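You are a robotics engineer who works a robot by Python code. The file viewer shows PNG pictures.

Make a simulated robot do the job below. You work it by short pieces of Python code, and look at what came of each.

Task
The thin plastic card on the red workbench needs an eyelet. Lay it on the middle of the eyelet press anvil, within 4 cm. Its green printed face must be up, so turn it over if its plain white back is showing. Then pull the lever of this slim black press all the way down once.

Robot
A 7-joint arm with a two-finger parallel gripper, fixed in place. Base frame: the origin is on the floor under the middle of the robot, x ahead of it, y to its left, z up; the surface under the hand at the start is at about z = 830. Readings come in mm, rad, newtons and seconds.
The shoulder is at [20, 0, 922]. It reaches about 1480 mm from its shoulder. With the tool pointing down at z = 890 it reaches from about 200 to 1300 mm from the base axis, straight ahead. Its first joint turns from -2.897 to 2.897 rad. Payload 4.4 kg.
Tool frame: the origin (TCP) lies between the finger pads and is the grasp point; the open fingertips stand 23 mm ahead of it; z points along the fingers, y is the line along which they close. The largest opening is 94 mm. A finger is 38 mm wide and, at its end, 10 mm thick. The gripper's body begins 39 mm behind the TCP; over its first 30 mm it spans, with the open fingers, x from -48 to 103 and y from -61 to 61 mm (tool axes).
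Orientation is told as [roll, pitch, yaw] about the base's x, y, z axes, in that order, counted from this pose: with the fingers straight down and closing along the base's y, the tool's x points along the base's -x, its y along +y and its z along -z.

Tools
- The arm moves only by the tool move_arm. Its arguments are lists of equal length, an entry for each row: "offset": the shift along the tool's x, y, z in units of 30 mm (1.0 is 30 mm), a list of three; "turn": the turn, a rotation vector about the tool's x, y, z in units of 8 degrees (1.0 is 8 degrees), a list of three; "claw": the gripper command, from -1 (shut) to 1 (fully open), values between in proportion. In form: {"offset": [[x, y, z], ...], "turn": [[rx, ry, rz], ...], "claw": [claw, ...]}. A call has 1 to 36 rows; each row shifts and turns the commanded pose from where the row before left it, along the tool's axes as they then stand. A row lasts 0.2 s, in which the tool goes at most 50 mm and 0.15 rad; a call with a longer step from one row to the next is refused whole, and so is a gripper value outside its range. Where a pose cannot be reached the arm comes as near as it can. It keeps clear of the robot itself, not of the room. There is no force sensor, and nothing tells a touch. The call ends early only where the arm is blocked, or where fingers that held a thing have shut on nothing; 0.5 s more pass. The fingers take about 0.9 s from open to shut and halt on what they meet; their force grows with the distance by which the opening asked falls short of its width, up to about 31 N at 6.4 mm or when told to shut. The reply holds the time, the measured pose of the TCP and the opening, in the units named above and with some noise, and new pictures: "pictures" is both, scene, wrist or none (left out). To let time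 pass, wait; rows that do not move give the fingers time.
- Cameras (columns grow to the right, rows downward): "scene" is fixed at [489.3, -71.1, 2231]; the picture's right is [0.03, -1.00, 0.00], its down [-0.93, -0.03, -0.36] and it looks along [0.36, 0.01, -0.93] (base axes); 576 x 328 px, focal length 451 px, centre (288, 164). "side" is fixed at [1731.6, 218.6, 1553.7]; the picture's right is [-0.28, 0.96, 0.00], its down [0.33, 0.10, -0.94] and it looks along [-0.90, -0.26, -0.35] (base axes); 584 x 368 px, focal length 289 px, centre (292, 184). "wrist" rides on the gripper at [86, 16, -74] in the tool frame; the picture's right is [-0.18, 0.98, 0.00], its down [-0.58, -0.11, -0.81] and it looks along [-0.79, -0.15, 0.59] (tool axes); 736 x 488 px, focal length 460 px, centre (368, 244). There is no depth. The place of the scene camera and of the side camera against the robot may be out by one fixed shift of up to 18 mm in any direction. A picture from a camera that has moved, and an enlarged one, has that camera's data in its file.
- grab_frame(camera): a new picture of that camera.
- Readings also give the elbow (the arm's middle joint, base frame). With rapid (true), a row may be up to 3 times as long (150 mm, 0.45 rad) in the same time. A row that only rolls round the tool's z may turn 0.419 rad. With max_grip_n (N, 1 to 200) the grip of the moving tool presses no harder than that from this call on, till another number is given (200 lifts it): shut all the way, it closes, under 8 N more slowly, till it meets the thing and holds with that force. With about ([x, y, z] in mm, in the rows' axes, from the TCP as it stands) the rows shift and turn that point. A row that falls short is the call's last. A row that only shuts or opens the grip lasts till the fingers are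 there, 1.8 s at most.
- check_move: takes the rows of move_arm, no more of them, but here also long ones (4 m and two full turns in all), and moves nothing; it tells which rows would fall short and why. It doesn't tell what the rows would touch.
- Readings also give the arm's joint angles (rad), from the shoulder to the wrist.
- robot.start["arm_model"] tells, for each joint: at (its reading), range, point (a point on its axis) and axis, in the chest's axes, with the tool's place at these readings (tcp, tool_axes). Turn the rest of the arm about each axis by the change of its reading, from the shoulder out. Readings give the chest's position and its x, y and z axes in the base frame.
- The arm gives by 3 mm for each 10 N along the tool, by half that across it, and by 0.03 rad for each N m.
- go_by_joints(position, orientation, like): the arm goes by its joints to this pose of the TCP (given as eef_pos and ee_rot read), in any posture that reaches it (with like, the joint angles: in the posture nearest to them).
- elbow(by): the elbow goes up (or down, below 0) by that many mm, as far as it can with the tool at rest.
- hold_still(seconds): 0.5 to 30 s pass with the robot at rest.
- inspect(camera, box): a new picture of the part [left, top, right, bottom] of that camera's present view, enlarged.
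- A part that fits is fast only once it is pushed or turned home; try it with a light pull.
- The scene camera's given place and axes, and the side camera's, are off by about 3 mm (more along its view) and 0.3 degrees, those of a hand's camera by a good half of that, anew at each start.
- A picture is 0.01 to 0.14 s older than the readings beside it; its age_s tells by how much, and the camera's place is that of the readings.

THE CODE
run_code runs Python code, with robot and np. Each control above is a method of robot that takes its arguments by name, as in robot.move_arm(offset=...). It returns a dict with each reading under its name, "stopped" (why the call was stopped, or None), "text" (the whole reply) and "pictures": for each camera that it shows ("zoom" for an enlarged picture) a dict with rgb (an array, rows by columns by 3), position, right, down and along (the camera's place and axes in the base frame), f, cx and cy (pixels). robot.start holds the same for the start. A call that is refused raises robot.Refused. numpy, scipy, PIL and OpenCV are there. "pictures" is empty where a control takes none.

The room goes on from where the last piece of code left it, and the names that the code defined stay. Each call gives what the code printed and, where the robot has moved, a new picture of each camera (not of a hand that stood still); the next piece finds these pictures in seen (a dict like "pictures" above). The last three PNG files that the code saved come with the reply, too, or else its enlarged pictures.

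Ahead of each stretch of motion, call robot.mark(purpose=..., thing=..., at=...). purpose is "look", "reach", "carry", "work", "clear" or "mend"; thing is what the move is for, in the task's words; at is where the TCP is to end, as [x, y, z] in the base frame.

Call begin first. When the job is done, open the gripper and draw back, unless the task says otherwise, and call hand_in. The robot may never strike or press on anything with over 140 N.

Request:
begin()

```text
The code runs in /workdir/runs/start0.
time: 0.0
eef_pos: [516.7, -396.9, 1639.1]
ee_rot: [0.001, 0.001, 0.0]
opening: 93.9
joint angles: [0.672, 0.098, -0.199, 1.398, 0.0, 1.845, -0.672]
elbow: [58.0, -29.3, 1601.2]
chest position: [1.1, -1.3, 922.8]
chest axes: [[1.0, 0.0002, 0.0], [-0.0002, 1.0, 0.0], [0.0, 0.0, 1.0]]
at 0 s; pictures: scene, wrist, side
```

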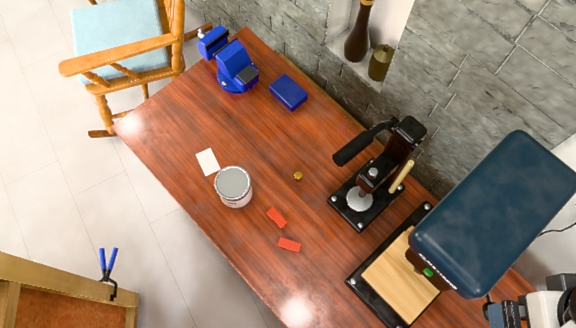

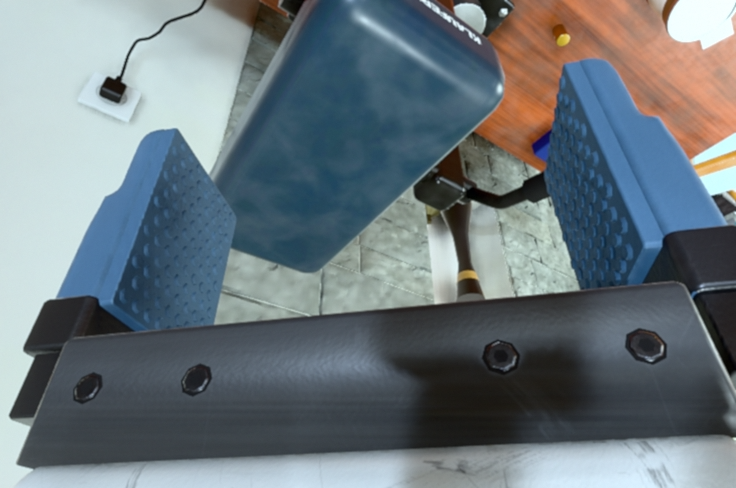

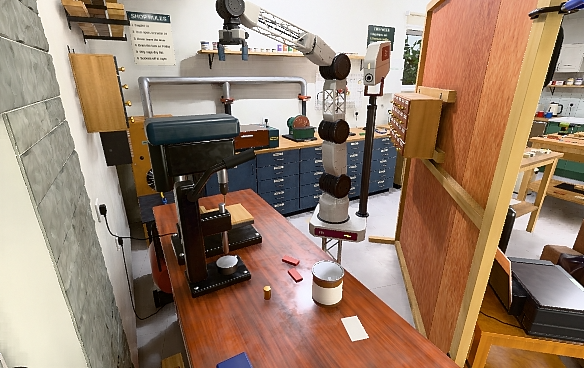

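```python
import json
print({k:v for k,v in robot.start.items() if k not in('pictures',)})
for k,p in robot.start['pictures'].items():
    print(k,{a:b for a,b in p.items() if a!='rgb'})
from PIL import Image
def sv(r,n):
    Image.fromarray(r['pictures']['zoom']['rgb']).save(n)
z1=robot.inspect(camera='scene',box=[170,130,270,220]);sv(z1,'a.png')
z2=robot.inspect(camera='scene',box=[310,100,450,250]);sv(z2,'b.png')
z3=robot.inspect(camera='side',box=[150,130,290,310]);sv(z3,'c.png')
for z in (z1,z2,z3):
    p=z['pictures']['zoom'];print(p['rgb'].shape,{a:b for a,b in p.items() if a!='rgb'})
```

```text
{'stopped': None, 'text': 'time: 0.0\neef_pos: [516.7, -396.9, 1639.1]\nee_rot: [0.001, 0.001, 0.0]\nopening: 93.9\njoint angles: [0.672, 0.098, -0.199, 1.398, 0.0, 1.845, -0.672]\nelbow: [58.0, -29.3, 1601.2]\nchest position: [1.1, -1.3, 922.8]\nchest axes: [[1.0, 0.0002, 0.0], [-0.0002, 1.0, 0.0], [0.0, 0.0, 1.0]]', 'time': 0.0, 'eef_pos': [516.7, -396.9, 1639.1], 'ee_rot': [0.001, 0.001, 0.0], 'opening': 93.9, 'joint angles': [0.672, 0.098, -0.199, 1.398, 0.0, 1.845, -0.672], 'elbow': [58.0, -29.3, 1601.2], 'chest position': [1.1, -1.3, 922.8], 'chest axes': [[1.0, 0.0002, 0.0], [-0.0002, 1.0, 0.0], [0.0, 0.0, 1.0]], 'arm_model': {'at': [0.67248, 0.09791, -0.19949, 1.39853, 0.0, 1.84464, -0.67265], 'range': [[-2.86234, 2.86234], [-1.46608, 2.05949], [-0.45379, 1.65806], [0.03491, 2.56563], [-2.86234, 2.86234], [-2.00713, 2.00713], [-3.00197, 3.00197]], 'point': [[20.0, 0.0, -221.9], [20.0, 0.0, 0.0], [45.9, -20.6, 336.4], [57.2, -29.6, 677.6], [197.2, -141.1, 778.7], [516.7, -395.6, 893.5], [516.7, -395.6, 823.5]], 'axis': [[0.0, 0.0, -1.0], [0.623, 0.7823, 0.0], [0.623, 0.7823, 0.0], [0.623, 0.7823, 0.0], [0.7531, -0.5997, 0.2704], [0.623, 0.7823, 0.0], [0.0, 0.0, -1.0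]], 'slides': [False, False, False, False, False, False, False], 'tcp': [516.7, -395.6, 716.5], 'tool_axes': [[-1.0, -0.0002, 0.0], [-0.0002, 1.0, 0.0], [0.0, 0.0, -1.0]]}}
scene {'position': array([ 489.3,  -71.1, 2231. ]), 'right': array([ 0.0316, -0.9995,  0.    ]), 'down': array([-0.9308, -0.0295, -0.3644]), 'along': array([ 0.3642,  0.0115, -0.9313]), 'f': 450.6, 'cx': 288.0, 'cy': 164.0, 'age_s': 0.09}
wrist {'position': array([ 429.6, -380.4, 1713.8]), 'right': array([ 1.841e-01,  9.829e-01, -6.000e-04]), 'down': array([ 0.5819, -0.1085,  0.8061]), 'along': array([ 0.7923, -0.1487, -0.5918]), 'f': 459.9, 'cx': 368.0, 'cy': 244.0, 'age_s': 0.054}
side {'position': array([1731.6,  218.6, 1553.7]), 'right': array([-0.2765,  0.961 ,  0.    ]), 'down': array([ 0.3347,  0.0963, -0.9374]), 'along': array([-0.9008, -0.2591, -0.3483]), 'f': 289.1, 'cx': 292.0, 'cy': 184.0, 'age_s': 0.104}
(328, 576, 3) {'position': array([ 489.3,  -71.1, 2231. ]), 'right': array([ 0.0316, -0.9995,  0.    ]), 'down': array([-0.9308, -0.0295, -0.3644]), 'along': array([ 0.3642,  0.0115, -0.9313]), 'f': 1642.1, 'cx': 535.8, 'cy': 123.9, 'age_s': 0.09}
(328, 576, 3) {'position': array([ 489.3,  -71.1, 2231. ]), 'right': array([ 0.0316, -0.9995,  0.    ]), 'down': array([-0.9308, -0.0295, -0.3644]), 'along': array([ 0.3642,  0.0115, -0.9313]), 'f': 985.3, 'cx': 86.8, 'cy': 139.9, 'age_s': 0.09}
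(368, 584, 3) {'position': array([1731.6,  218.6, 1553.7]), 'right': array([-0.2765,  0.961 ,  0.    ]), 'down': array([ 0.3347,  0.0963, -0.9374]), 'along': array([-0.9008, -0.2591, -0.3483]), 'f': 591.1, 'cx': 439.2, 'cy': 110.4, 'age_s': 0.104}
at 0 s; pictures: a.png, b.png, c.png
```

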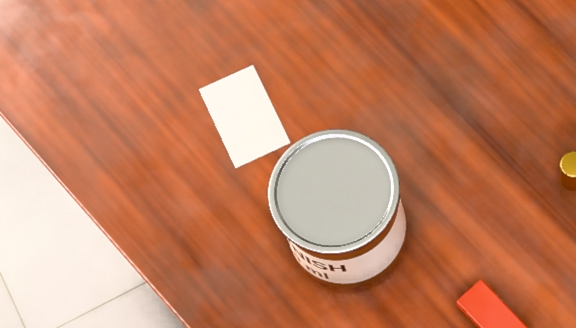

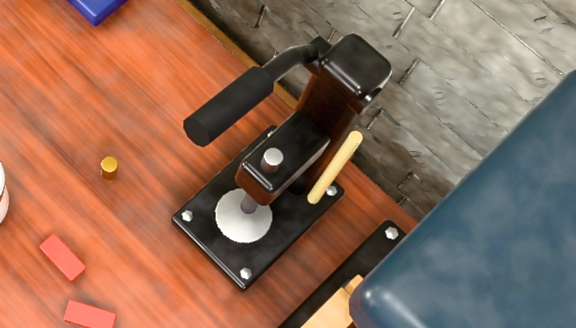

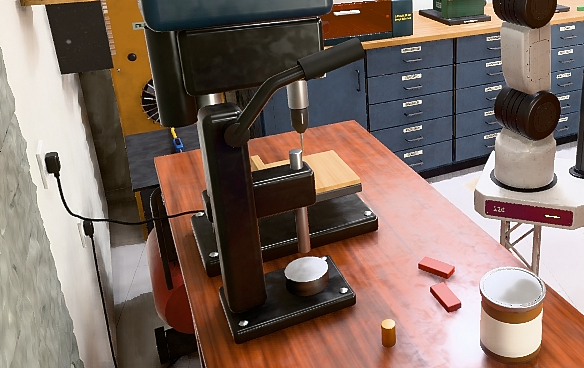

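```python
Z={}
def zoom(name,cam,box,scale=2):
    r=robot.inspect(camera=cam,box=box);p=dict(r['pictures']['zoom'])
    im=Image.fromarray(p['rgb'])
    if scale!=1:
        im=im.resize((im.width*scale,im.height*scale),Image.BICUBIC)
        p['f']*=scale;p['cx']*=scale;p['cy']*=scale;p['rgb']=np.array(im)
    im.save(name+'.png');Z[name]=p;return p
zoom('s_anv','scene',[318,170,414,225+10])
zoom('d_anv','side',[180,230,280,300])
zoom('d_lev','side',[165,140,275,220])
```

```text
at 0 s; pictures: s_anv.png, d_anv.png, d_lev.png
```

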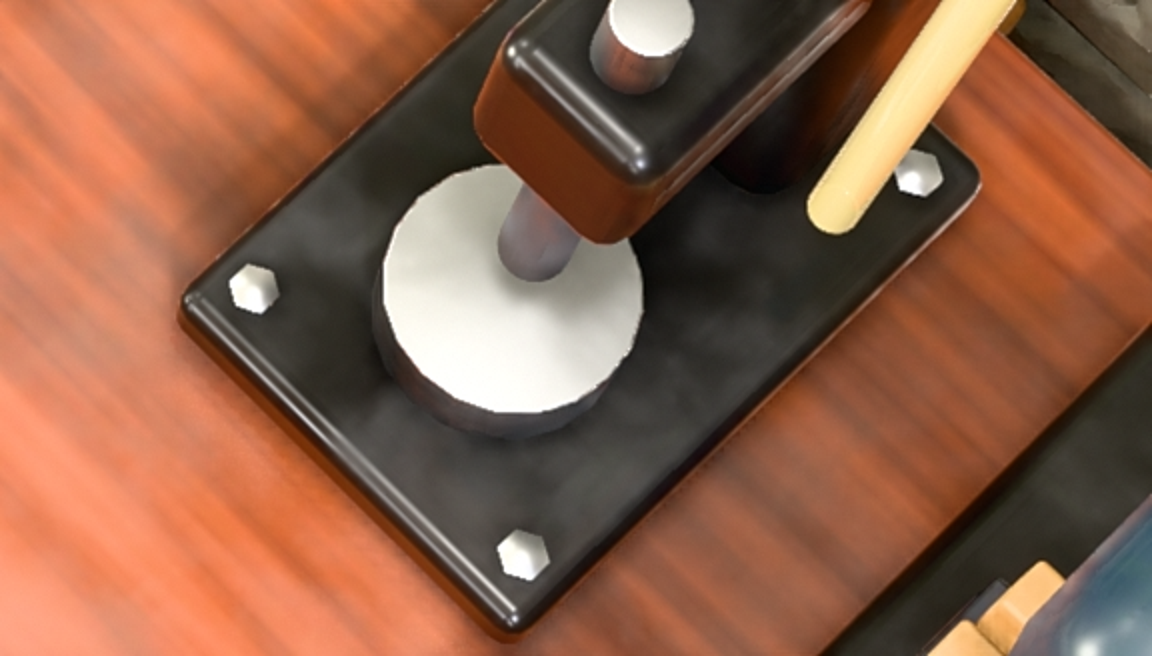

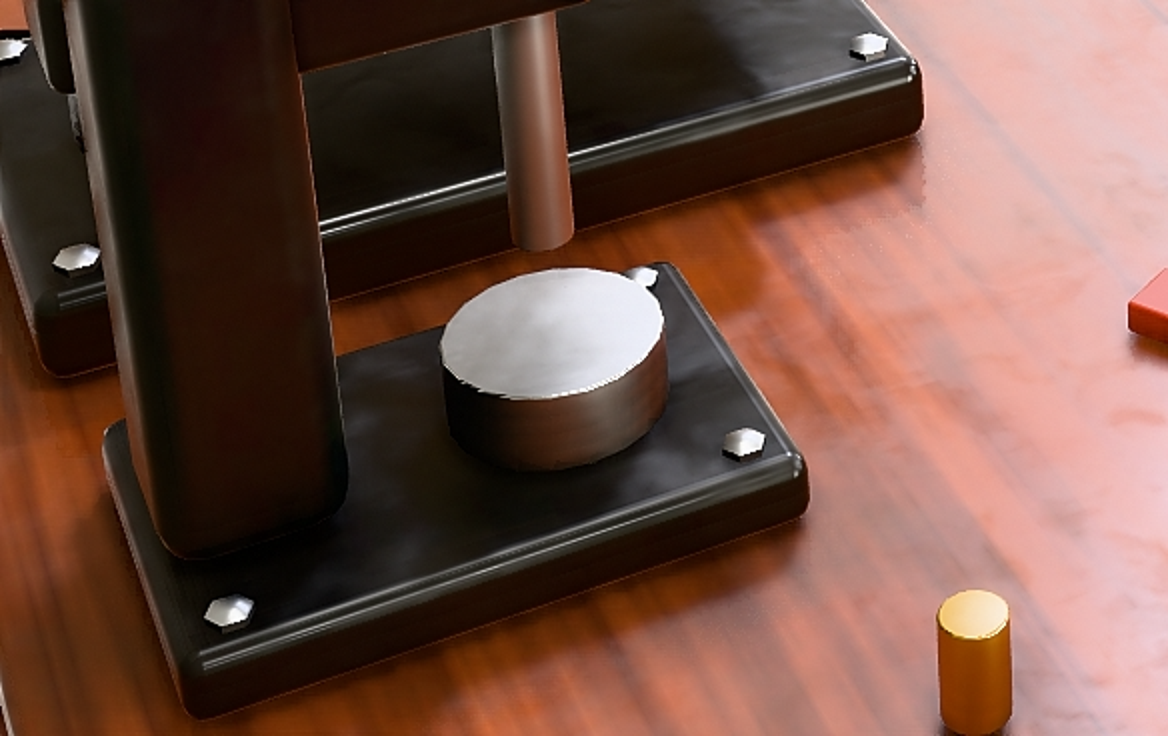

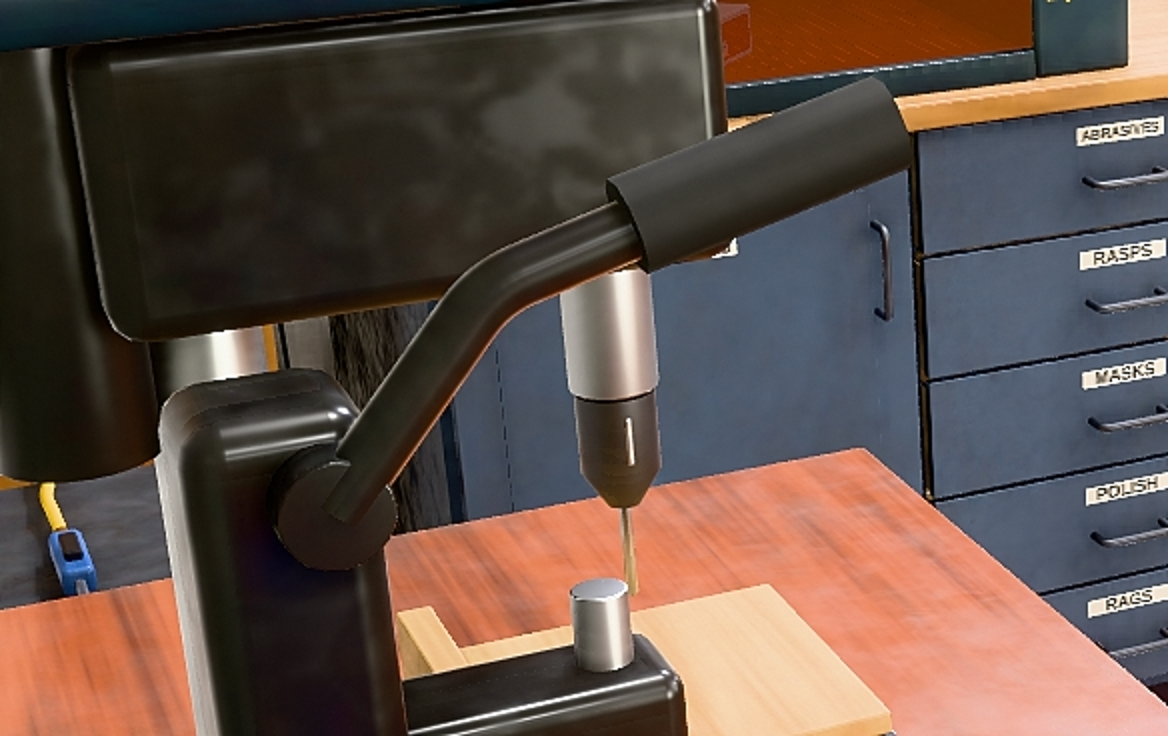

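```python
zoom('s_card','scene',[160,135,256,190])
zoom('d_card','side',[320,290,430,360])
zoom('s_lev','scene',[325,108,435,178])
```

```text
at 0 s; pictures: s_card.png, d_card.png, s_lev.png
```

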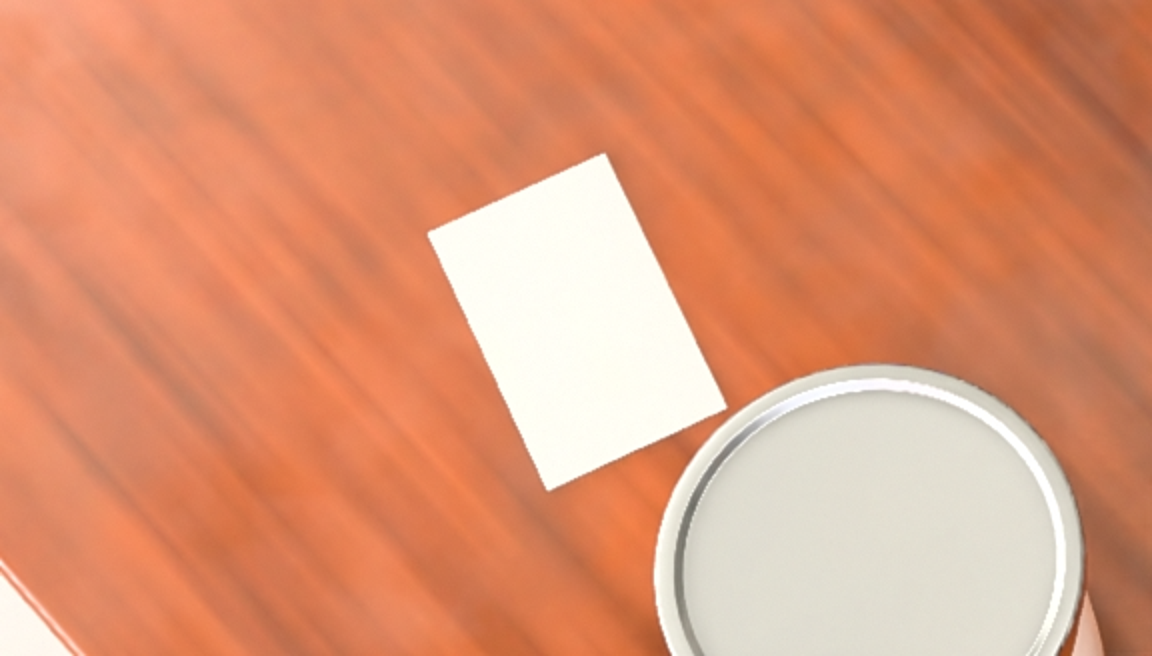

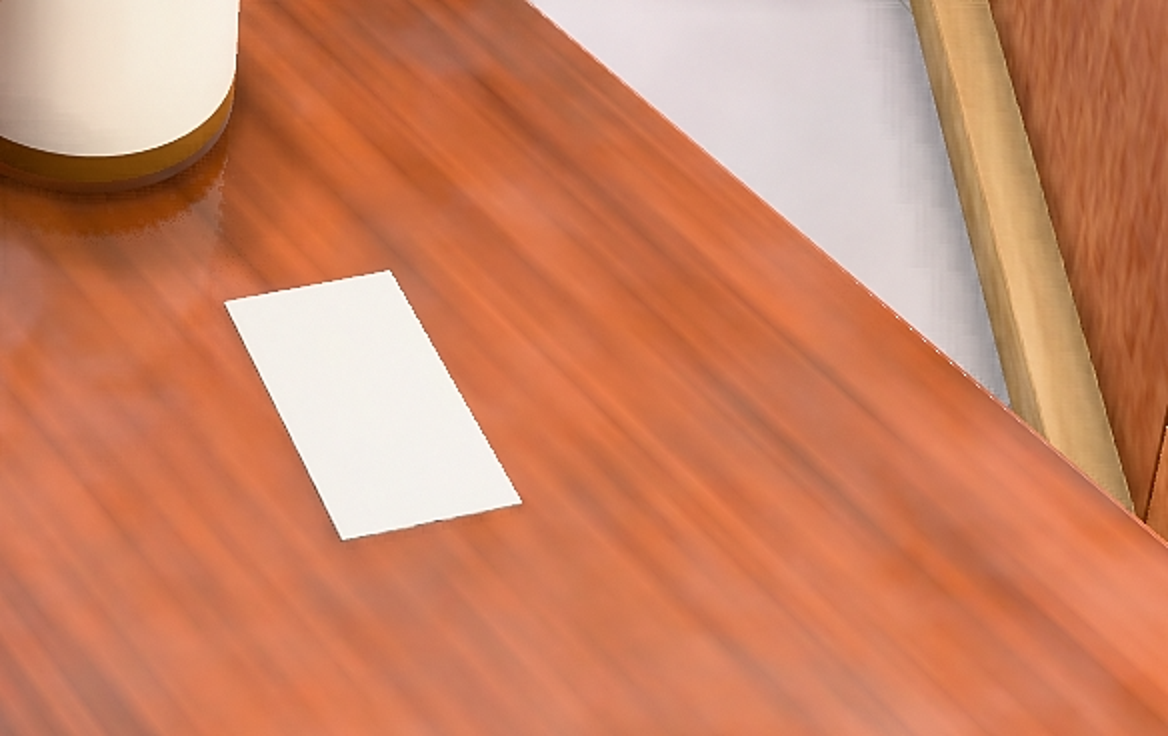

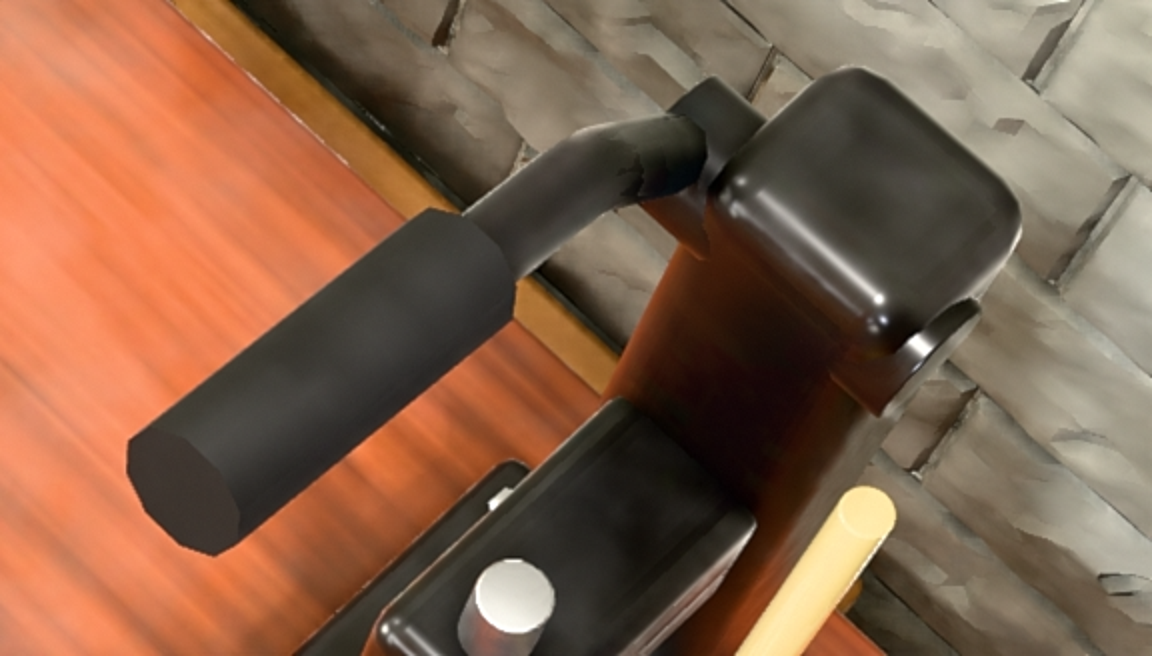

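```python
np.set_printoptions(precision=1,suppress=True)
def ray(p,u,v):
    d=np.array(p['along'])+np.array(p['right'])*(u-p['cx'])/p['f']+np.array(p['down'])*(v-p['cy'])/p['f']
    return np.array(p['position'],float),d/np.linalg.norm(d)
def onz(p,u,v,z):
    o,d=ray(p,u,v);return o+d*(z-o[2])/d[2]
def tri(*obs):
    A=np.zeros((3,3));b=np.zeros(3);rs=[]
    for p,u,v in obs:
        o,d=ray(p,u,v);M=np.eye(3)-np.outer(d,d);A+=M;b+=M@o;rs.append((o,M))
    x=np.linalg.solve(A,b);return x,[round(float(np.linalg.norm(M@(x-o))),1) for o,M in rs]
def proj(p,X):
    d=np.array(X,float)-p['position'];w=d@p['along']
    return np.array([p['cx']+p['f']*(d@p['right'])/w,p['cy']+p['f']*(d@p['down'])/w])
S0=robot.start['pictures']['scene'];D0=robot.start['pictures']['side'];W0=robot.start['pictures']['wrist']
sc=[(428,234),(605,153),(727,408),(548,491)];dc=[(522,502),(342,540),(224,302),(390,270)]
C=[]
for a,b in zip(sc,dc):
    x,e=tri((Z['s_card'],*a),(Z['d_card'],*b));print('card',x,e);C.append(x)
C=np.array(C);print([np.linalg.norm(C[i]-C[(i+1)%4]) for i in range(4)],C.mean(0))
print('anvil',tri((Z['s_anv'],513,289),(Z['d_anv'],552,333)))
print('boltL',tri((Z['s_anv'],254,287),(Z['d_anv'],744,440)))
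print('boltR',tri((Z['s_anv'],523,553),(Z['d_anv'],641,275)))
print('ram bottom',tri((Z['s_anv'],535,246),(Z['d_anv'],543,235)))
print('ram top',tri((Z['s_lev'],514,596),(Z['d_lev'],599,589)))
print('lev end',tri((Z['s_lev'],184,490),(Z['d_lev'],893,123)))
print('lev grip start',tri((Z['s_lev'],470,262),(Z['d_lev'],630,226)))
print('hub',tri((Z['s_lev'],672,140),(Z['d_lev'],336,514)))
print('brass',tri((S0,298,175),(Z['d_anv'],973,613)))
for u,v in[(0,562),(80,655)]:print('edge s',onz(Z['s_card'],u,v,C[:,2].mean()))
for u,v in[(530,0),(1168,545)]:print('edge d',onz(Z['d_card'],u,v,C[:,2].mean()))
print('tin top',tri((S0,232.5,182.5),(D0,328,271)))
zoom('d_robot','side',[200,0,300,70])
zoom('d_base','side',[290,190,400,300])
zoom('d_bench','side',[270,200,500,368])
```

```text
card [1058.2  258.   837.3] [1.5, 1.5]
card [1084.4  210.8  837.2] [1.7, 1.7]
card [1008.9  169.6  836.4] [1.4, 1.4]
card [982.9 216.7 836.8] [1.3, 1.3]
[np.float64(53.984572148045615), np.float64(86.01587610507542), np.float64(53.801486226765114), np.float64(85.87375188535582)] [1033.6  213.8  836.9]
anvil (array([ 904.6, -279.3,  890.8]), [1.4, 1.4])
boltL (array([ 910.8, -202.2,  864.7]), [1.4, 1.4])
boltR (array([ 828.3, -284. ,  864.5]), [1.6, 1.6])
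ram bottom (array([ 905. , -279.4,  932.8]), [1.7, 1.7])
ram top (array([ 904.3, -279.2, 1132. ]), [1.2, 1.2])
lev end (array([ 859.9, -167.9, 1312.7]), [1.7, 1.7])
lev grip start (array([ 931.2, -239.8, 1288.6]), [3.3, 3.3])
hub (array([1011.2, -313.6, 1202.3]), [1.1, 1.1])
brass (array([982.9, -86.7, 873.9]), [0.9, 0.9])
edge s [957.6 363.5 836.9]
edge s [931.6 338.1 836.9]
edge d [848.5 254.8 836.9]
edge d [1022.7  430.2  836.9]
tin top (array([926.7, 111.1, 945.5]), [1.0, 1.0])
at 0 s; pictures: d_robot.png, d_base.png, d_bench.png
```

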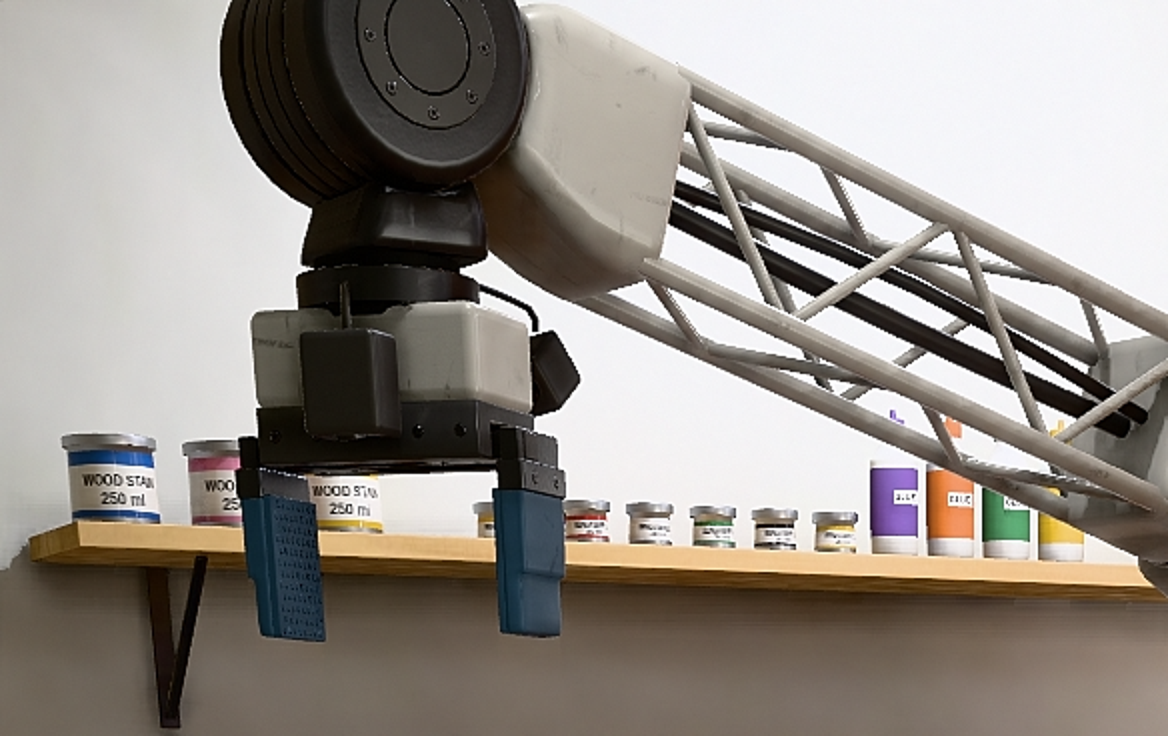

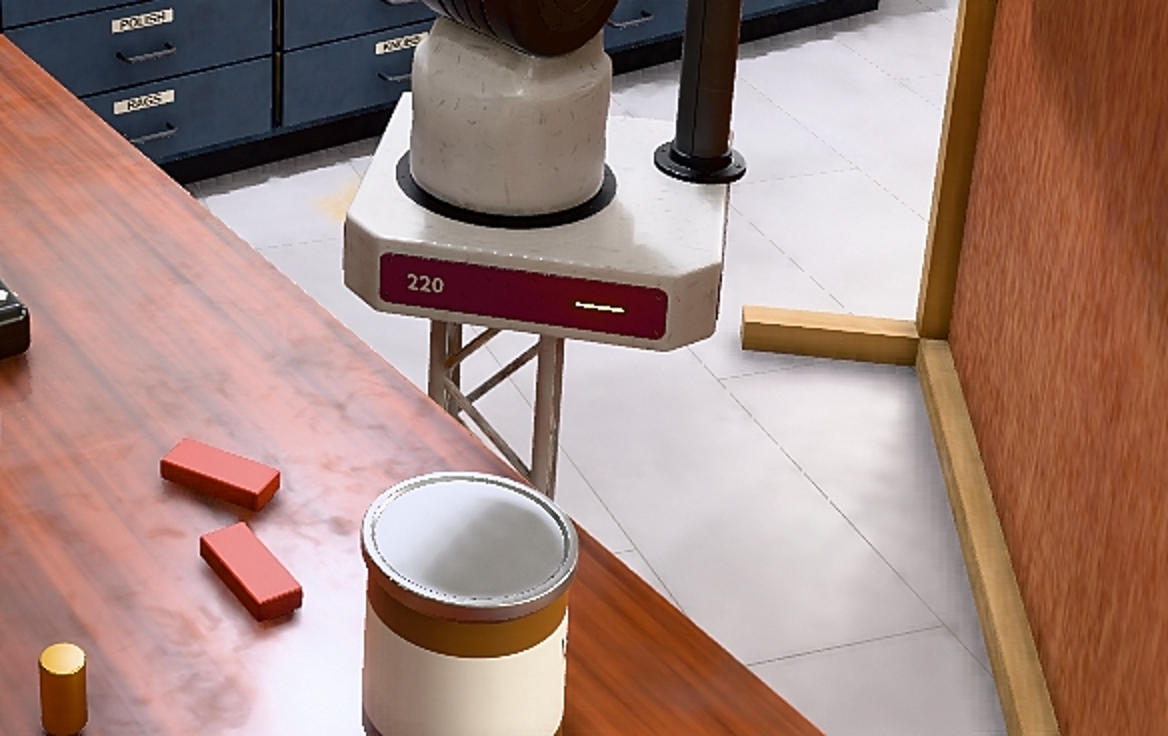

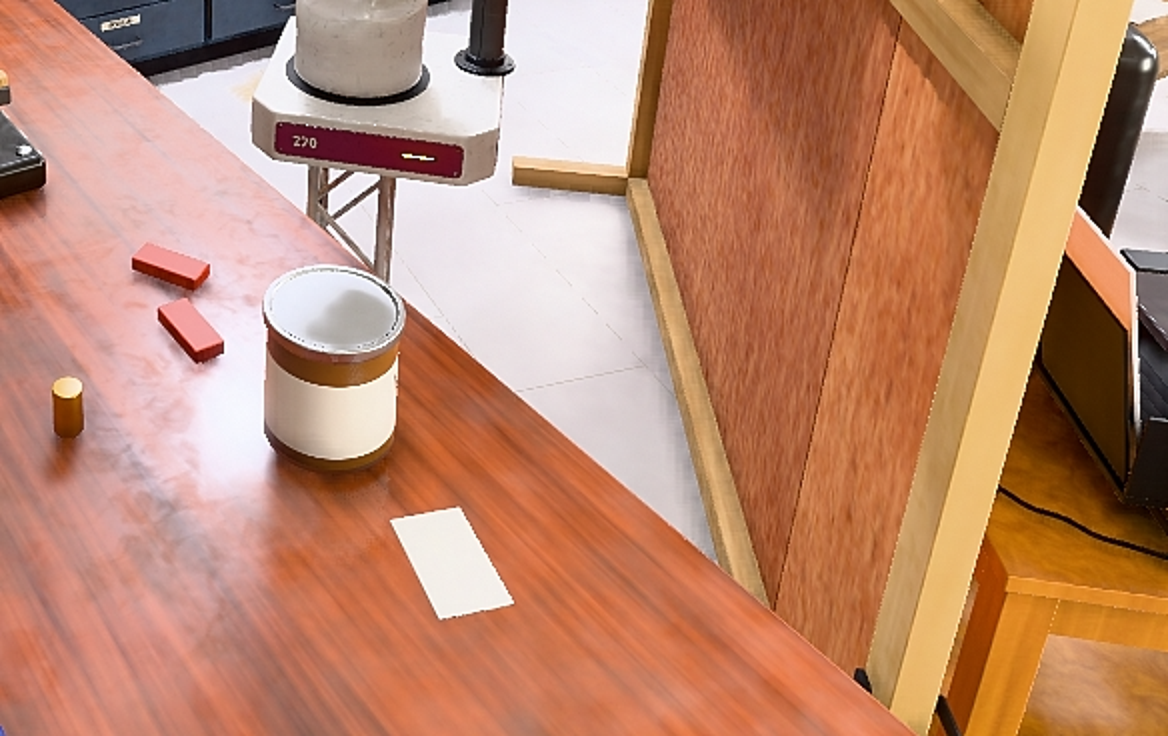

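```python
zoom('w_a','wrist',[440,0,600,106],1)
zoom('s_part','scene',[0,225,180,328])
zoom('d_part','side',[400,0,584,116])
tcp=np.array(robot.start['eef_pos'])
for sy in(-1,1):
    for sx in (-1,1):
        print(sy,sx,proj(Z['d_robot'],tcp+[sx*15,sy*47,-23]),proj(Z['d_robot'],tcp+[sx*15,sy*57,-23]))
print(proj(Z['w_a'],[982.9,-86.7,873.9]),proj(Z['w_a'],[910.8,-202.2,864.7]))
```

```text
-1 -1 [308.8 644.1] [287.1 644.5]
-1 1 [272.5 640.6] [250.4 640.9]
1 -1 [517.2 641. ] [539.9 640.6]
1 1 [485.  637.3] [508.1 636.9]
[596.6 204.4] [321.   76.5]
at 0 s; pictures: w_a.png, s_part.png, d_part.png
```

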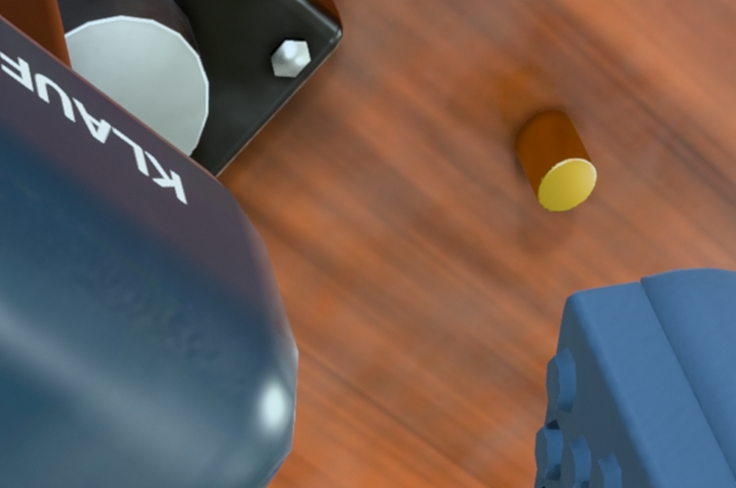

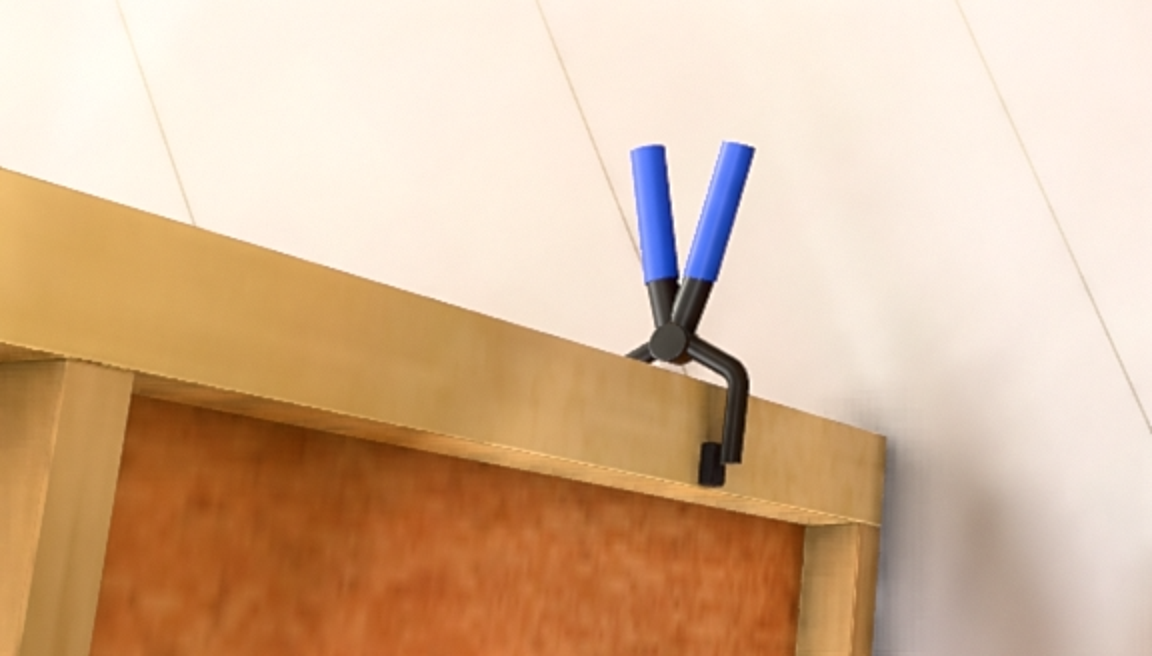

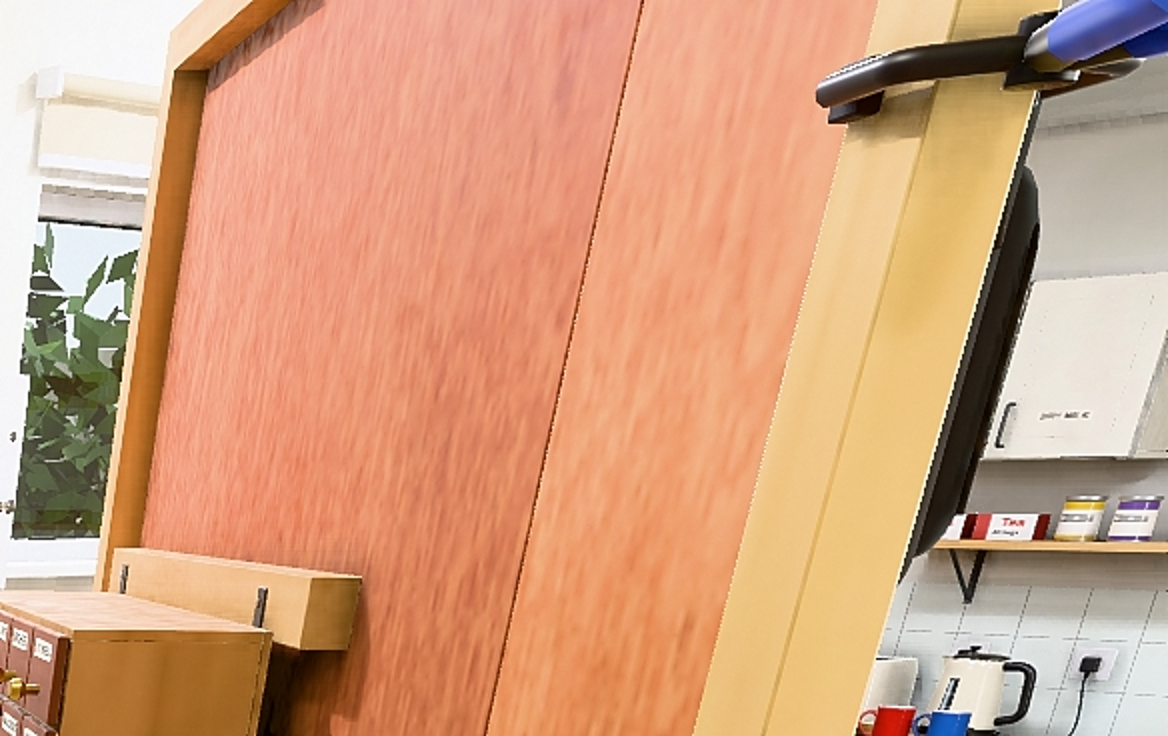

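```python
from scipy.optimize import least_squares
from scipy.spatial.transform import Rotation as Rot
print('post',onz(Z['s_part'],880,524,5),onz(Z['s_part'],886,436,5),onz(Z['s_part'],870,655,5))
print('rail',onz(Z['d_base'],915,365,5),onz(Z['d_base'],1008,735,5),onz(Z['d_bench'],718,565,5))
# camera shift: true = cam + s
def res(s):
    r=[]
    r+=list((proj(Z['w_a'],np.array([982.9,-86.7,873.9])+s)-[567,185])/Z['w_a']['f']*1050)
    r+=list((proj(Z['w_a'],np.array([910.8,-202.2,864.7])+s)-[291,60])/Z['w_a']['f']*1000)
    r+=list((proj(Z['d_robot'],tcp+[0,0,-23]-s)-[(262+326+501+560)/4,637])/Z['d_robot']['f']*1300)
    return r
o=least_squares(res,[0,0,0]);print('shift',o.x,o.fun)
sh=o.x
for n,(u,v,z) in dict(er1=(277,217,849),er2=(289,245,849),bluebox=(288,90,865),vise=(237,75,860),cornerL=(112,126,837),cornerB=(247,27,837),edge2=(285,326,837),drillbase=(346,282,865)).items():print(n,onz(S0,u,v,z)+sh)
print('drill head corner',tri((S0,412,238),(D0,236,119)))
print('drill head back',tri((S0,518,132),(D0,149,124)))
for u,v in [(380,289),(646,289),(513,164),(513,413)]:print(onz(Z['s_anv'],u,v,890.8))
AM=robot.start['arm_model'];ch=np.array(robot.start['chest position'])
q0=np.array(AM['at']);RG=np.array(AM['range'])
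def fk(q):
    R=np.eye(3);t=np.zeros(3);P=[];Ax=[]
    for i in range(7):
        p=np.array(AM['point'][i]);a=np.array(AM['axis'][i]);a=a/np.linalg.norm(a)
        P.append(R@p+t+ch);Ax.append(R@a)
        Ri=Rot.from_rotvec(a*(q[i]-q0[i])).as_matrix()
        t=t+R@(p-Ri@p);R=R@Ri
    return R@np.array(AM['tcp'])+t+ch,R@np.array(AM['tool_axes']).T,np.array(P),np.array(Ax)
def ik(p,R,q,it=60):
    q=np.array(q,float)
    for _ in range(it):
        x,Rx,P,Ax=fk(q)
        e=np.r_[(p-x)/1000,0.3*Rot.from_matrix(R@Rx.T).as_rotvec()]
        if np.linalg.norm(e)<1e-5:break
        J=np.r_[np.cross(Ax,x-P).T/1000,0.3*Ax.T]
        dq=J.T@np.linalg.solve(J@J.T+1e-5*np.eye(6),e)
        q=np.clip(q+dq*min(1,0.2/abs(dq).max()),RG[:,0],RG[:,1])
    return q,np.linalg.norm(e)
print(fk(q0)[0])
zoom('d_drill','side',[130,90,290,260])
zoom('d_part2','side',[370,60,584,368])
```

```text
post [611.9 639.8   5. ] [674.7 645.    5. ] [520.9 633.2   5. ]
rail [-909.2  507.6    5. ] [-146.7  574.3    5. ] [120.4 596.9   5. ]
shift [ -9.6 -12.6  -0.9] [ 0.6  1.1 -0.6 -1.   0.  -0.2]
er1 [840.  -37.7 848.1]
er2 [752.8 -78.2 848.1]
bluebox [1290.2  -58.1  864.1]
vise [1348.4  124.4  859.1]
cornerL [1145.9  542.2  836.1]
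cornerB [1574.4  105.6  836.1]
edge2 [518.2 -73.8 836.1]
drillbase [ 645.4 -249.8  864.1]
drill head corner (array([ 678.8, -305.5, 1394.6]), [8.3, 8.3])
drill head back (array([ 901.5, -529.9, 1399.2]), [2.7, 2.7])
[ 903.9 -239.7  890.8]
[ 906.5 -321.4  890.8]
[ 945.7 -281.6  890.8]
[ 865.8 -279.5  890.8]
[ 517.8 -396.9 1639.3]
at 0 s; pictures: d_drill.png, d_part2.png
```

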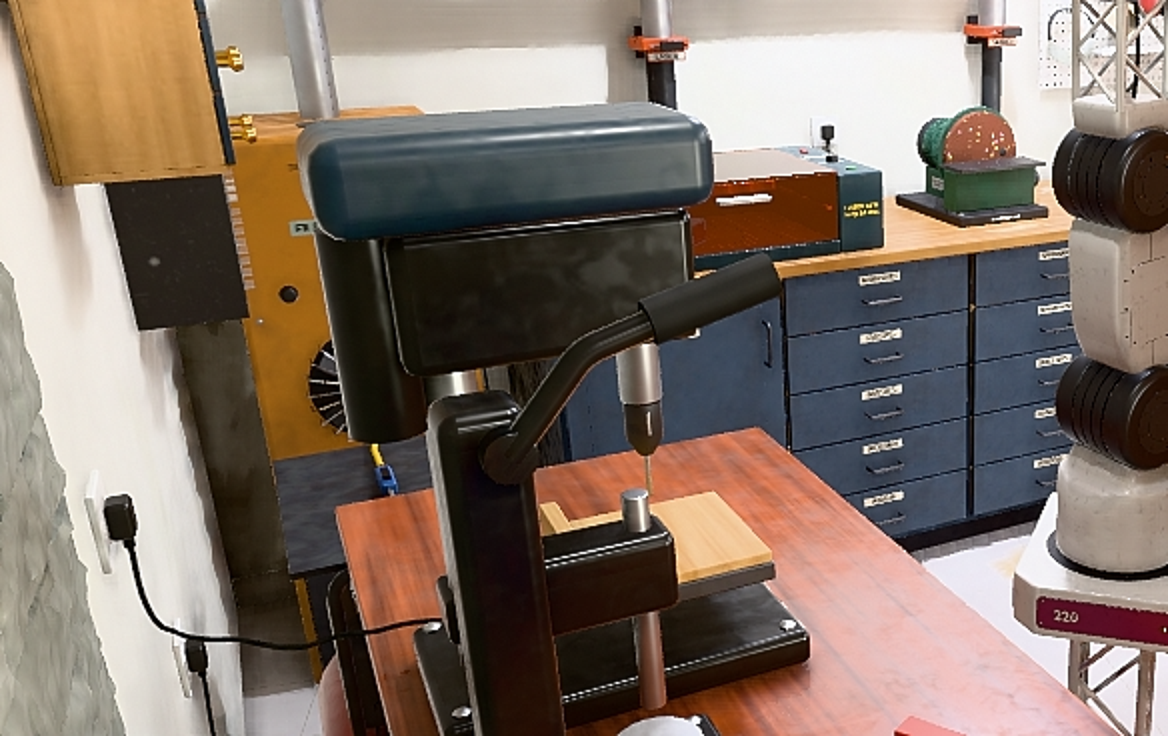

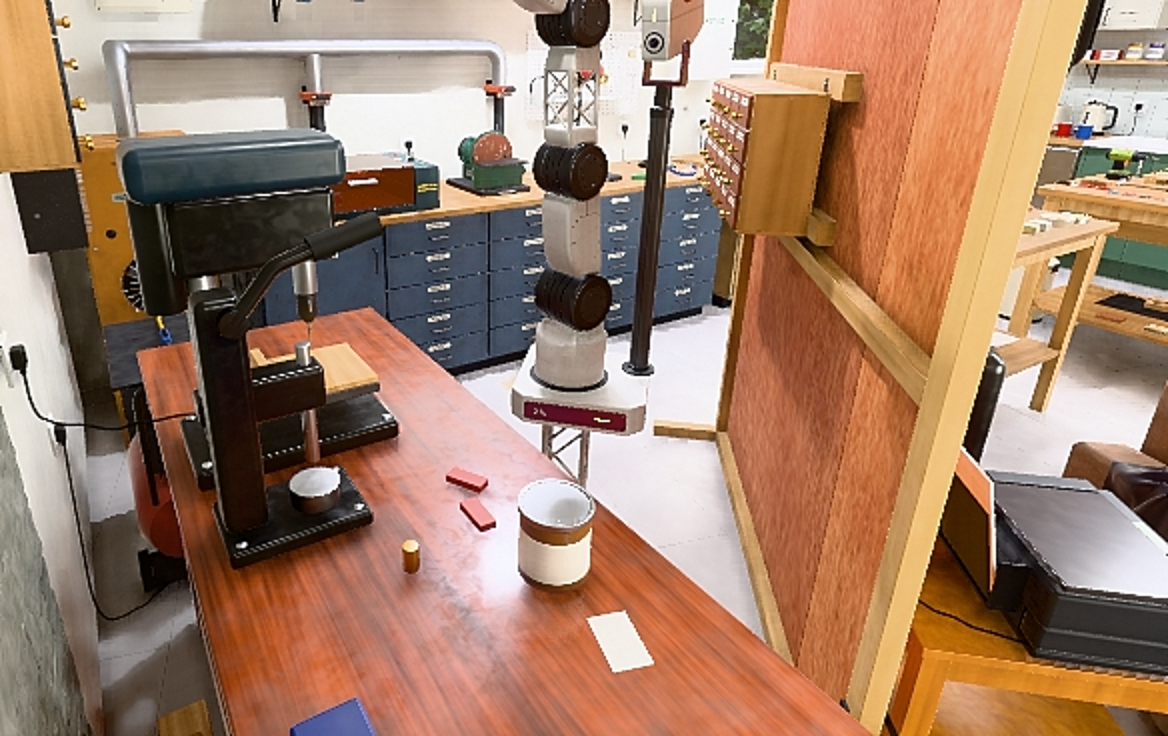

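```python
from scipy.spatial.transform import Slerp
R0=np.diag([-1.,1,-1])
def Rof(r):return Rot.from_euler('xyz',r).as_matrix()@R0
def Rz(d):return Rot.from_euler('z',d,degrees=True).as_matrix()
E=np.array([1,1,0])/2**.5;B=np.array([1,-1,0])/2**.5;UP=np.array([0,0,1.])
cmd=dict(p=np.array(robot.start['eef_pos']),R=R0.copy(),c=1.0);last=robot.start
def claw(mm):return float(np.clip(2*mm/94-1,-1,1))
def rows(poses,frm=None):
    p,R=(cmd['p'],cmd['R']) if frm is None else frm;o=[];t=[];c=[]
    for P,Q,cl in poses:
        o.append((R.T@(P-p)/30).tolist());t.append((np.degrees(Rot.from_matrix(R.T@Q).as_rotvec())/8).tolist());c.append(float(cl));p,R=P,Q
    return dict(offset=o,turn=t,claw=c)
def go(poses,**k):
    global last
    r=robot.move_arm(**rows(poses),**k);last=r
    cmd.update(p=np.array(poses[-1][0]),R=poses[-1][1],c=poses[-1][2])
    print(r['text']);print('stopped',r['stopped'],'cmd',cmd['p'],'err',np.array(r['eef_pos'])-cmd['p'],'rot err mrad',1000*Rot.from_matrix(Rof(r['ee_rot'])@cmd['R'].T).as_rotvec())
    return r
def ease(n,a=0.25):
    t=(np.arange(400)+.5)/400;v=np.minimum(1,np.minimum(t,1-t)/a);s=np.r_[0,np.cumsum(v)];s/=s[-1]
    return np.interp(np.arange(1,n+1)/n,np.linspace(0,1,401),s)
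def bez(P,s):
    P=np.array(P,float);u=np.linspace(0,1,400)[:,None,None];Q=np.repeat(P[None],400,0)
    while Q.shape[1]>1:Q=Q[:,:-1]*(1-u)+Q[:,1:]*u
    Q=Q[:,0];L=np.r_[0,np.cumsum(np.linalg.norm(np.diff(Q,axis=0),axis=1))]
    if L[-1]<1e-9:return np.repeat(P[:1],len(s),0)
    return np.array([np.interp(s,L/L[-1],Q[:,i]) for i in range(3)]).T
def sl(Ra,Rb,s):return Rot.from_rotvec(Rot.from_matrix(Rb@Ra.T).as_rotvec()*s).as_matrix()@Ra
def ramp(s,a,b):return float(np.clip((s-a)/(b-a),0,1))
def sim(poses,q=None,every=3,frm=None):
    q=np.array(last['joint angles']) if q is None else q
    rw=rows(poses,frm);print('n',len(poses),'max step',30*np.linalg.norm(rw['offset'],axis=1).max().round(2),'max turn',np.radians(8*np.linalg.norm(rw['turn'],axis=1).max()).round(3))
    for i,(P,Q,c) in enumerate(poses):
        q,e=ik(P,Q,q)
        if i%every==0 or i==len(poses)-1:print(i,P,'wrist',P-177*Q[:,2],[round(float(x),2) for x in q],round(e,4))
    return q
Ct=C+sh;cc=Ct.mean(0);L=(Ct[0]+Ct[1]-Ct[2]-Ct[3]);L[2]=0;L/=np.linalg.norm(L);ang=np.degrees(np.arctan2(L[1],L[0]));print(cc,ang)
R1=Rz(ang-90)@R0;p1=cc+12*L+[0,0,23+24]
s=ease(30);P=bez([cmd['p'],[700,0,1600],[p1[0],p1[1],1250],p1],s)
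path1=[(P[i],sl(R0,R1,ramp(s[i],0,.85)),1+(claw(30)-1)*ramp(s[i],.1,.6)) for i in range(len(s))]
q=sim(path1)
print(robot.check_move(**rows(path1))['text'])
R2=Rz(-135)@R0;p2=866*E+450*B+859*UP
q=sim([(p1+(p2-p1)*t,sl(R1,R2,t),0) for t in ease(12)],q,6,(p1,R1))
R3=np.array([E,UP,B]).T;p3=866*E+387*B+836*UP
q=sim([(p2+(p3-p2)*t,sl(R2,R3,t),0) for t in ease(14)],q,3,(p2,R2))
for sg in(1,-1):
    th=np.radians(13);p4=426*E+775*B+910*UP
    sim([(p3+(p4-p3)*t+UP*200*np.sin(np.pi*t),Rot.from_rotvec(E*th*t).as_matrix()@R3@Rz(sg*180*t),0) for t in ease(30)],q,6,(p3,R3))
```

```text
[1024.   201.2  836. ] 28.719513732545515
n 30 max step 53.4 max turn 0.056
0 [ 518.2 -393.7 1638.8] wrist [ 518.2 -393.7 1815.8] [0.67, 0.09, -0.2, 1.4, 0.0, 1.84, -0.66] 0.0
3 [ 541.5 -346.1 1632.2] wrist [ 541.5 -346.1 1809.2] [0.59, 0.08, -0.2, 1.43, 0.0, 1.83, -0.53] 0.0
6 [ 598.  -246.6 1607. ] wrist [ 598.  -246.6 1784. ] [0.4, 0.06, -0.18, 1.47, -0.0, 1.79, -0.22] 0.0
9 [ 682.8 -124.9 1550. ] wrist [ 682.8 -124.9 1727. ] [0.18, 0.09, -0.15, 1.5, -0.0, 1.7, 0.16] 0.0
12 [ 771.7  -19.9 1468.6] wrist [ 771.7  -19.9 1645.6] [0.02, 0.17, -0.11, 1.5, -0.0, 1.58, 0.49] 0.0
15 [ 858.1   66.7 1365.8] wrist [ 858.1   66.7 1542.8] [-0.08, 0.28, -0.07, 1.47, -0.0, 1.45, 0.77] 0.0
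18 [ 935.7  134.3 1243.5] wrist [ 935.7  134.3 1420.5] [-0.15, 0.41, -0.03, 1.43, -0.0, 1.32, 1.0] 0.0
21 [ 996.7  181.1 1103.6] wrist [ 996.7  181.1 1280.6] [-0.18, 0.54, 0.02, 1.4, -0.0, 1.18, 1.21] 0.0
24 [1028.3  202.9  971.5] wrist [1028.3  202.9 1148.5] [-0.2, 0.65, 0.07, 1.38, -0.0, 1.05, 1.27] 0.0
27 [1034.4  206.8  897.2] wrist [1034.4  206.8 1074.2] [-0.2, 0.69, 0.1, 1.38, -0.0, 0.97, 1.27] 0.0
29 [1034.6  206.9  883. ] wrist [1034.6  206.9 1060. ] [-0.2, 0.7, 0.1, 1.38, 0.0, 0.96, 1.27] 0.0
every row is in reach
n 12 max step 15.3 max turn 0.143
0 [1032.6  208.6  882.6] wrist [1032.6  208.6 1059.6] [-0.2, 0.7, 0.11, 1.38, 0.0, 0.95, 1.3] 0.0
6 [971.  260.2 868.3] wrist [ 971.   260.2 1045.3] [-0.27, 0.63, 0.14, 1.48, 0.0, 0.88, 2.12] 0.0
11 [930.6 294.2 859. ] wrist [ 930.6  294.2 1036. ] [-0.31, 0.6, 0.16, 1.54, 0.0, 0.84, 2.67] 0.0
n 14 max step 6.3 max turn 0.15
0 [929.9 294.8 858.7] wrist [ 927.3  297.4 1035.6] [-0.32, 0.59, 0.16, 1.55, -0.03, 0.83, 2.69] 0.0
3 [921.  303.7 854.1] wrist [ 879.7  345.  1021.1] [-0.38, 0.44, 0.43, 1.45, -0.47, 0.74, 3.0] 0.0212
6 [908.3 316.4 847.5] wrist [819.8 404.9 972.7] [-0.47, -0.1, 1.66, 0.31, -0.88, 1.07, 3.0] 0.1244
9 [895.6 329.2 840.9] wrist [777.4 447.3 899.4] [-0.54, -0.18, 1.66, 0.27, -1.37, 1.24, 3.0] 0.3073
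12 [886.6 338.1 836.3] wrist [761.5 463.2 840.1] [-0.56, -0.19, 1.66, 0.27, -1.65, 1.38, 3.0] 0.3705
13 [886.  338.7 836. ] wrist [760.8 463.9 836. ] [-0.56, -0.19, 1.66, 0.27, -1.67, 1.39, 3.0] 0.3731
n 30 max step 37.2 max turn 0.14
0 [885.9 337.  838.1] wrist [760.7 462.1 838.2] [-0.56, -0.2, 1.66, 0.28, -1.67, 1.39, 3.0] 0.3766
6 [880.7 253.7 934.8] wrist [755.6 378.8 940.7] [-0.48, -0.65, 1.66, 0.52, -1.63, 1.33, 3.0] 0.5205
12 [ 870.9   98.  1058.7] wrist [ 746.3  222.6 1075.2] [-0.31, -1.47, 1.66, 0.97, -1.51, 1.25, 3.0] 0.7648
18 [ 861.1  -58.1 1055.8] wrist [ 737.4   65.6 1082.9] [-0.12, -1.47, 1.66, 0.88, -1.35, 1.17, 3.0] 0.8918
24 [ 852.  -203.4  950.6] wrist [729.6 -81.  987.6] [0.06, -1.47, 1.66, 0.88, -1.2, 1.11, 3.0] 1.0739
29 [ 849.2 -246.8  910. ] wrist [ 727.3 -124.8  949.8] [0.12, -1.47, 1.66, 0.89, -1.15, 1.1, 3.0] 1.1332
n 30 max step 37.2 max turn 0.14
0 [885.9 337.  838.1] wrist [760.7 462.1 838.2] [-0.56, -0.19, 1.66, 0.28, -1.67, 1.39, 3.0] 0.367
6 [880.7 253.7 934.8] wrist [755.6 378.8 940.7] [-0.48, -0.24, 1.66, 0.58, -1.7, 1.29, 3.0] 0.1142
12 [ 870.9   98.  1058.7] wrist [ 746.3  222.6 1075.2] [-0.3, -0.42, 1.54, 0.95, -1.73, 1.1, 2.37] 0.0
18 [ 861.1  -58.1 1055.8] wrist [ 737.4   65.6 1082.9] [-0.09, -0.42, 1.4, 1.17, -1.84, 0.91, 1.62] 0.0
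24 [ 852.  -203.4  950.6] wrist [729.6 -81.  987.6] [0.11, -0.3, 1.35, 1.25, -2.1, 0.79, 1.09] 0.0
29 [ 849.2 -246.8  910. ] wrist [ 727.3 -124.8  949.8] [0.17, -0.24, 1.35, 1.25, -2.2, 0.77, 0.95] 0.0
at 0 s; pictures: scene, wrist, side
```

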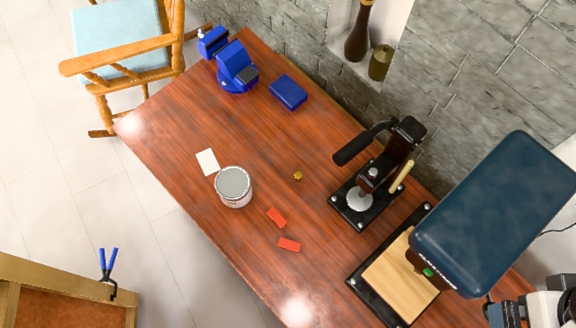

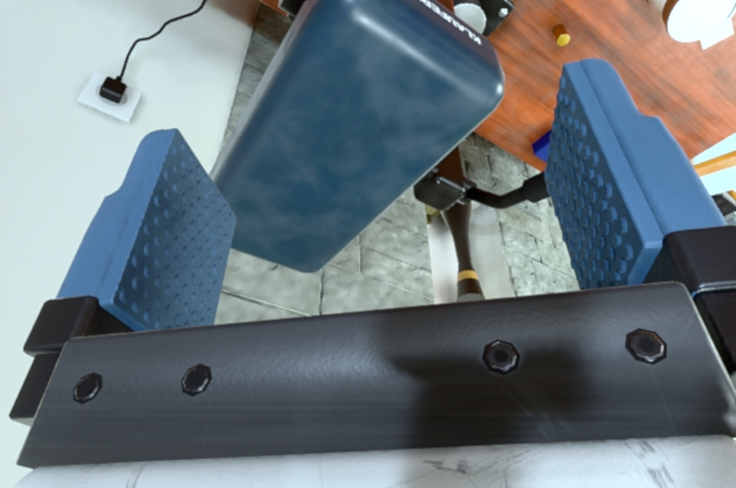

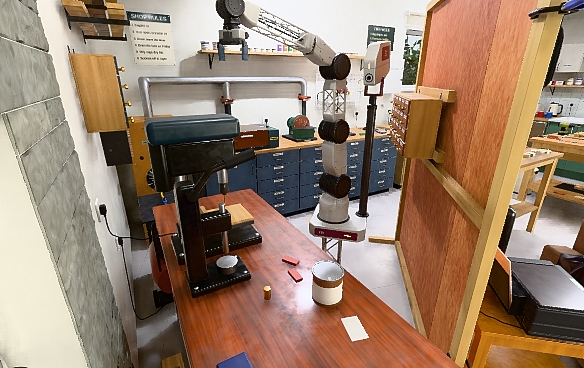

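```python
p1=cc-7*L+[0,0,23+22]
s=ease(33);P=bez([cmd['p'],[700,0,1600],[p1[0]+10,p1[1]+10,1250],p1],s)
path1=[(P[i],sl(R0,R1,ramp(s[i],0,.85)),1+(claw(28)-1)*ramp(s[i],.1,.6)) for i in range(len(s))]
robot.mark(purpose='reach',thing='thin plastic card',at=(p1-[0,0,22]).tolist())
r=go(path1)
```

```text
time: 7.0
eef_pos: [1019.3, 198.4, 879.6]
ee_rot: [0.001, 0.002, -1.067]
opening: 27.8
joint angles: [-0.197, 0.677, 0.113, 1.415, 0.0, 0.934, 1.265]
elbow: [497.0, 93.6, 1389.6]
joints allow a turn about the tool's z of: [1.745, -4.189]
chest position: [1.1, -1.3, 922.8]
chest axes: [[1.0, 0.0, 0.0], [0.0, 1.0, 0.0], [0.0, 0.0, 1.0]]
stopped None cmd [1017.9  197.8  881. ] err [ 1.4  0.6 -1.4] rot err mrad [2.2 0.1 2.5]
at 7 s; pictures: scene, wrist, side
```

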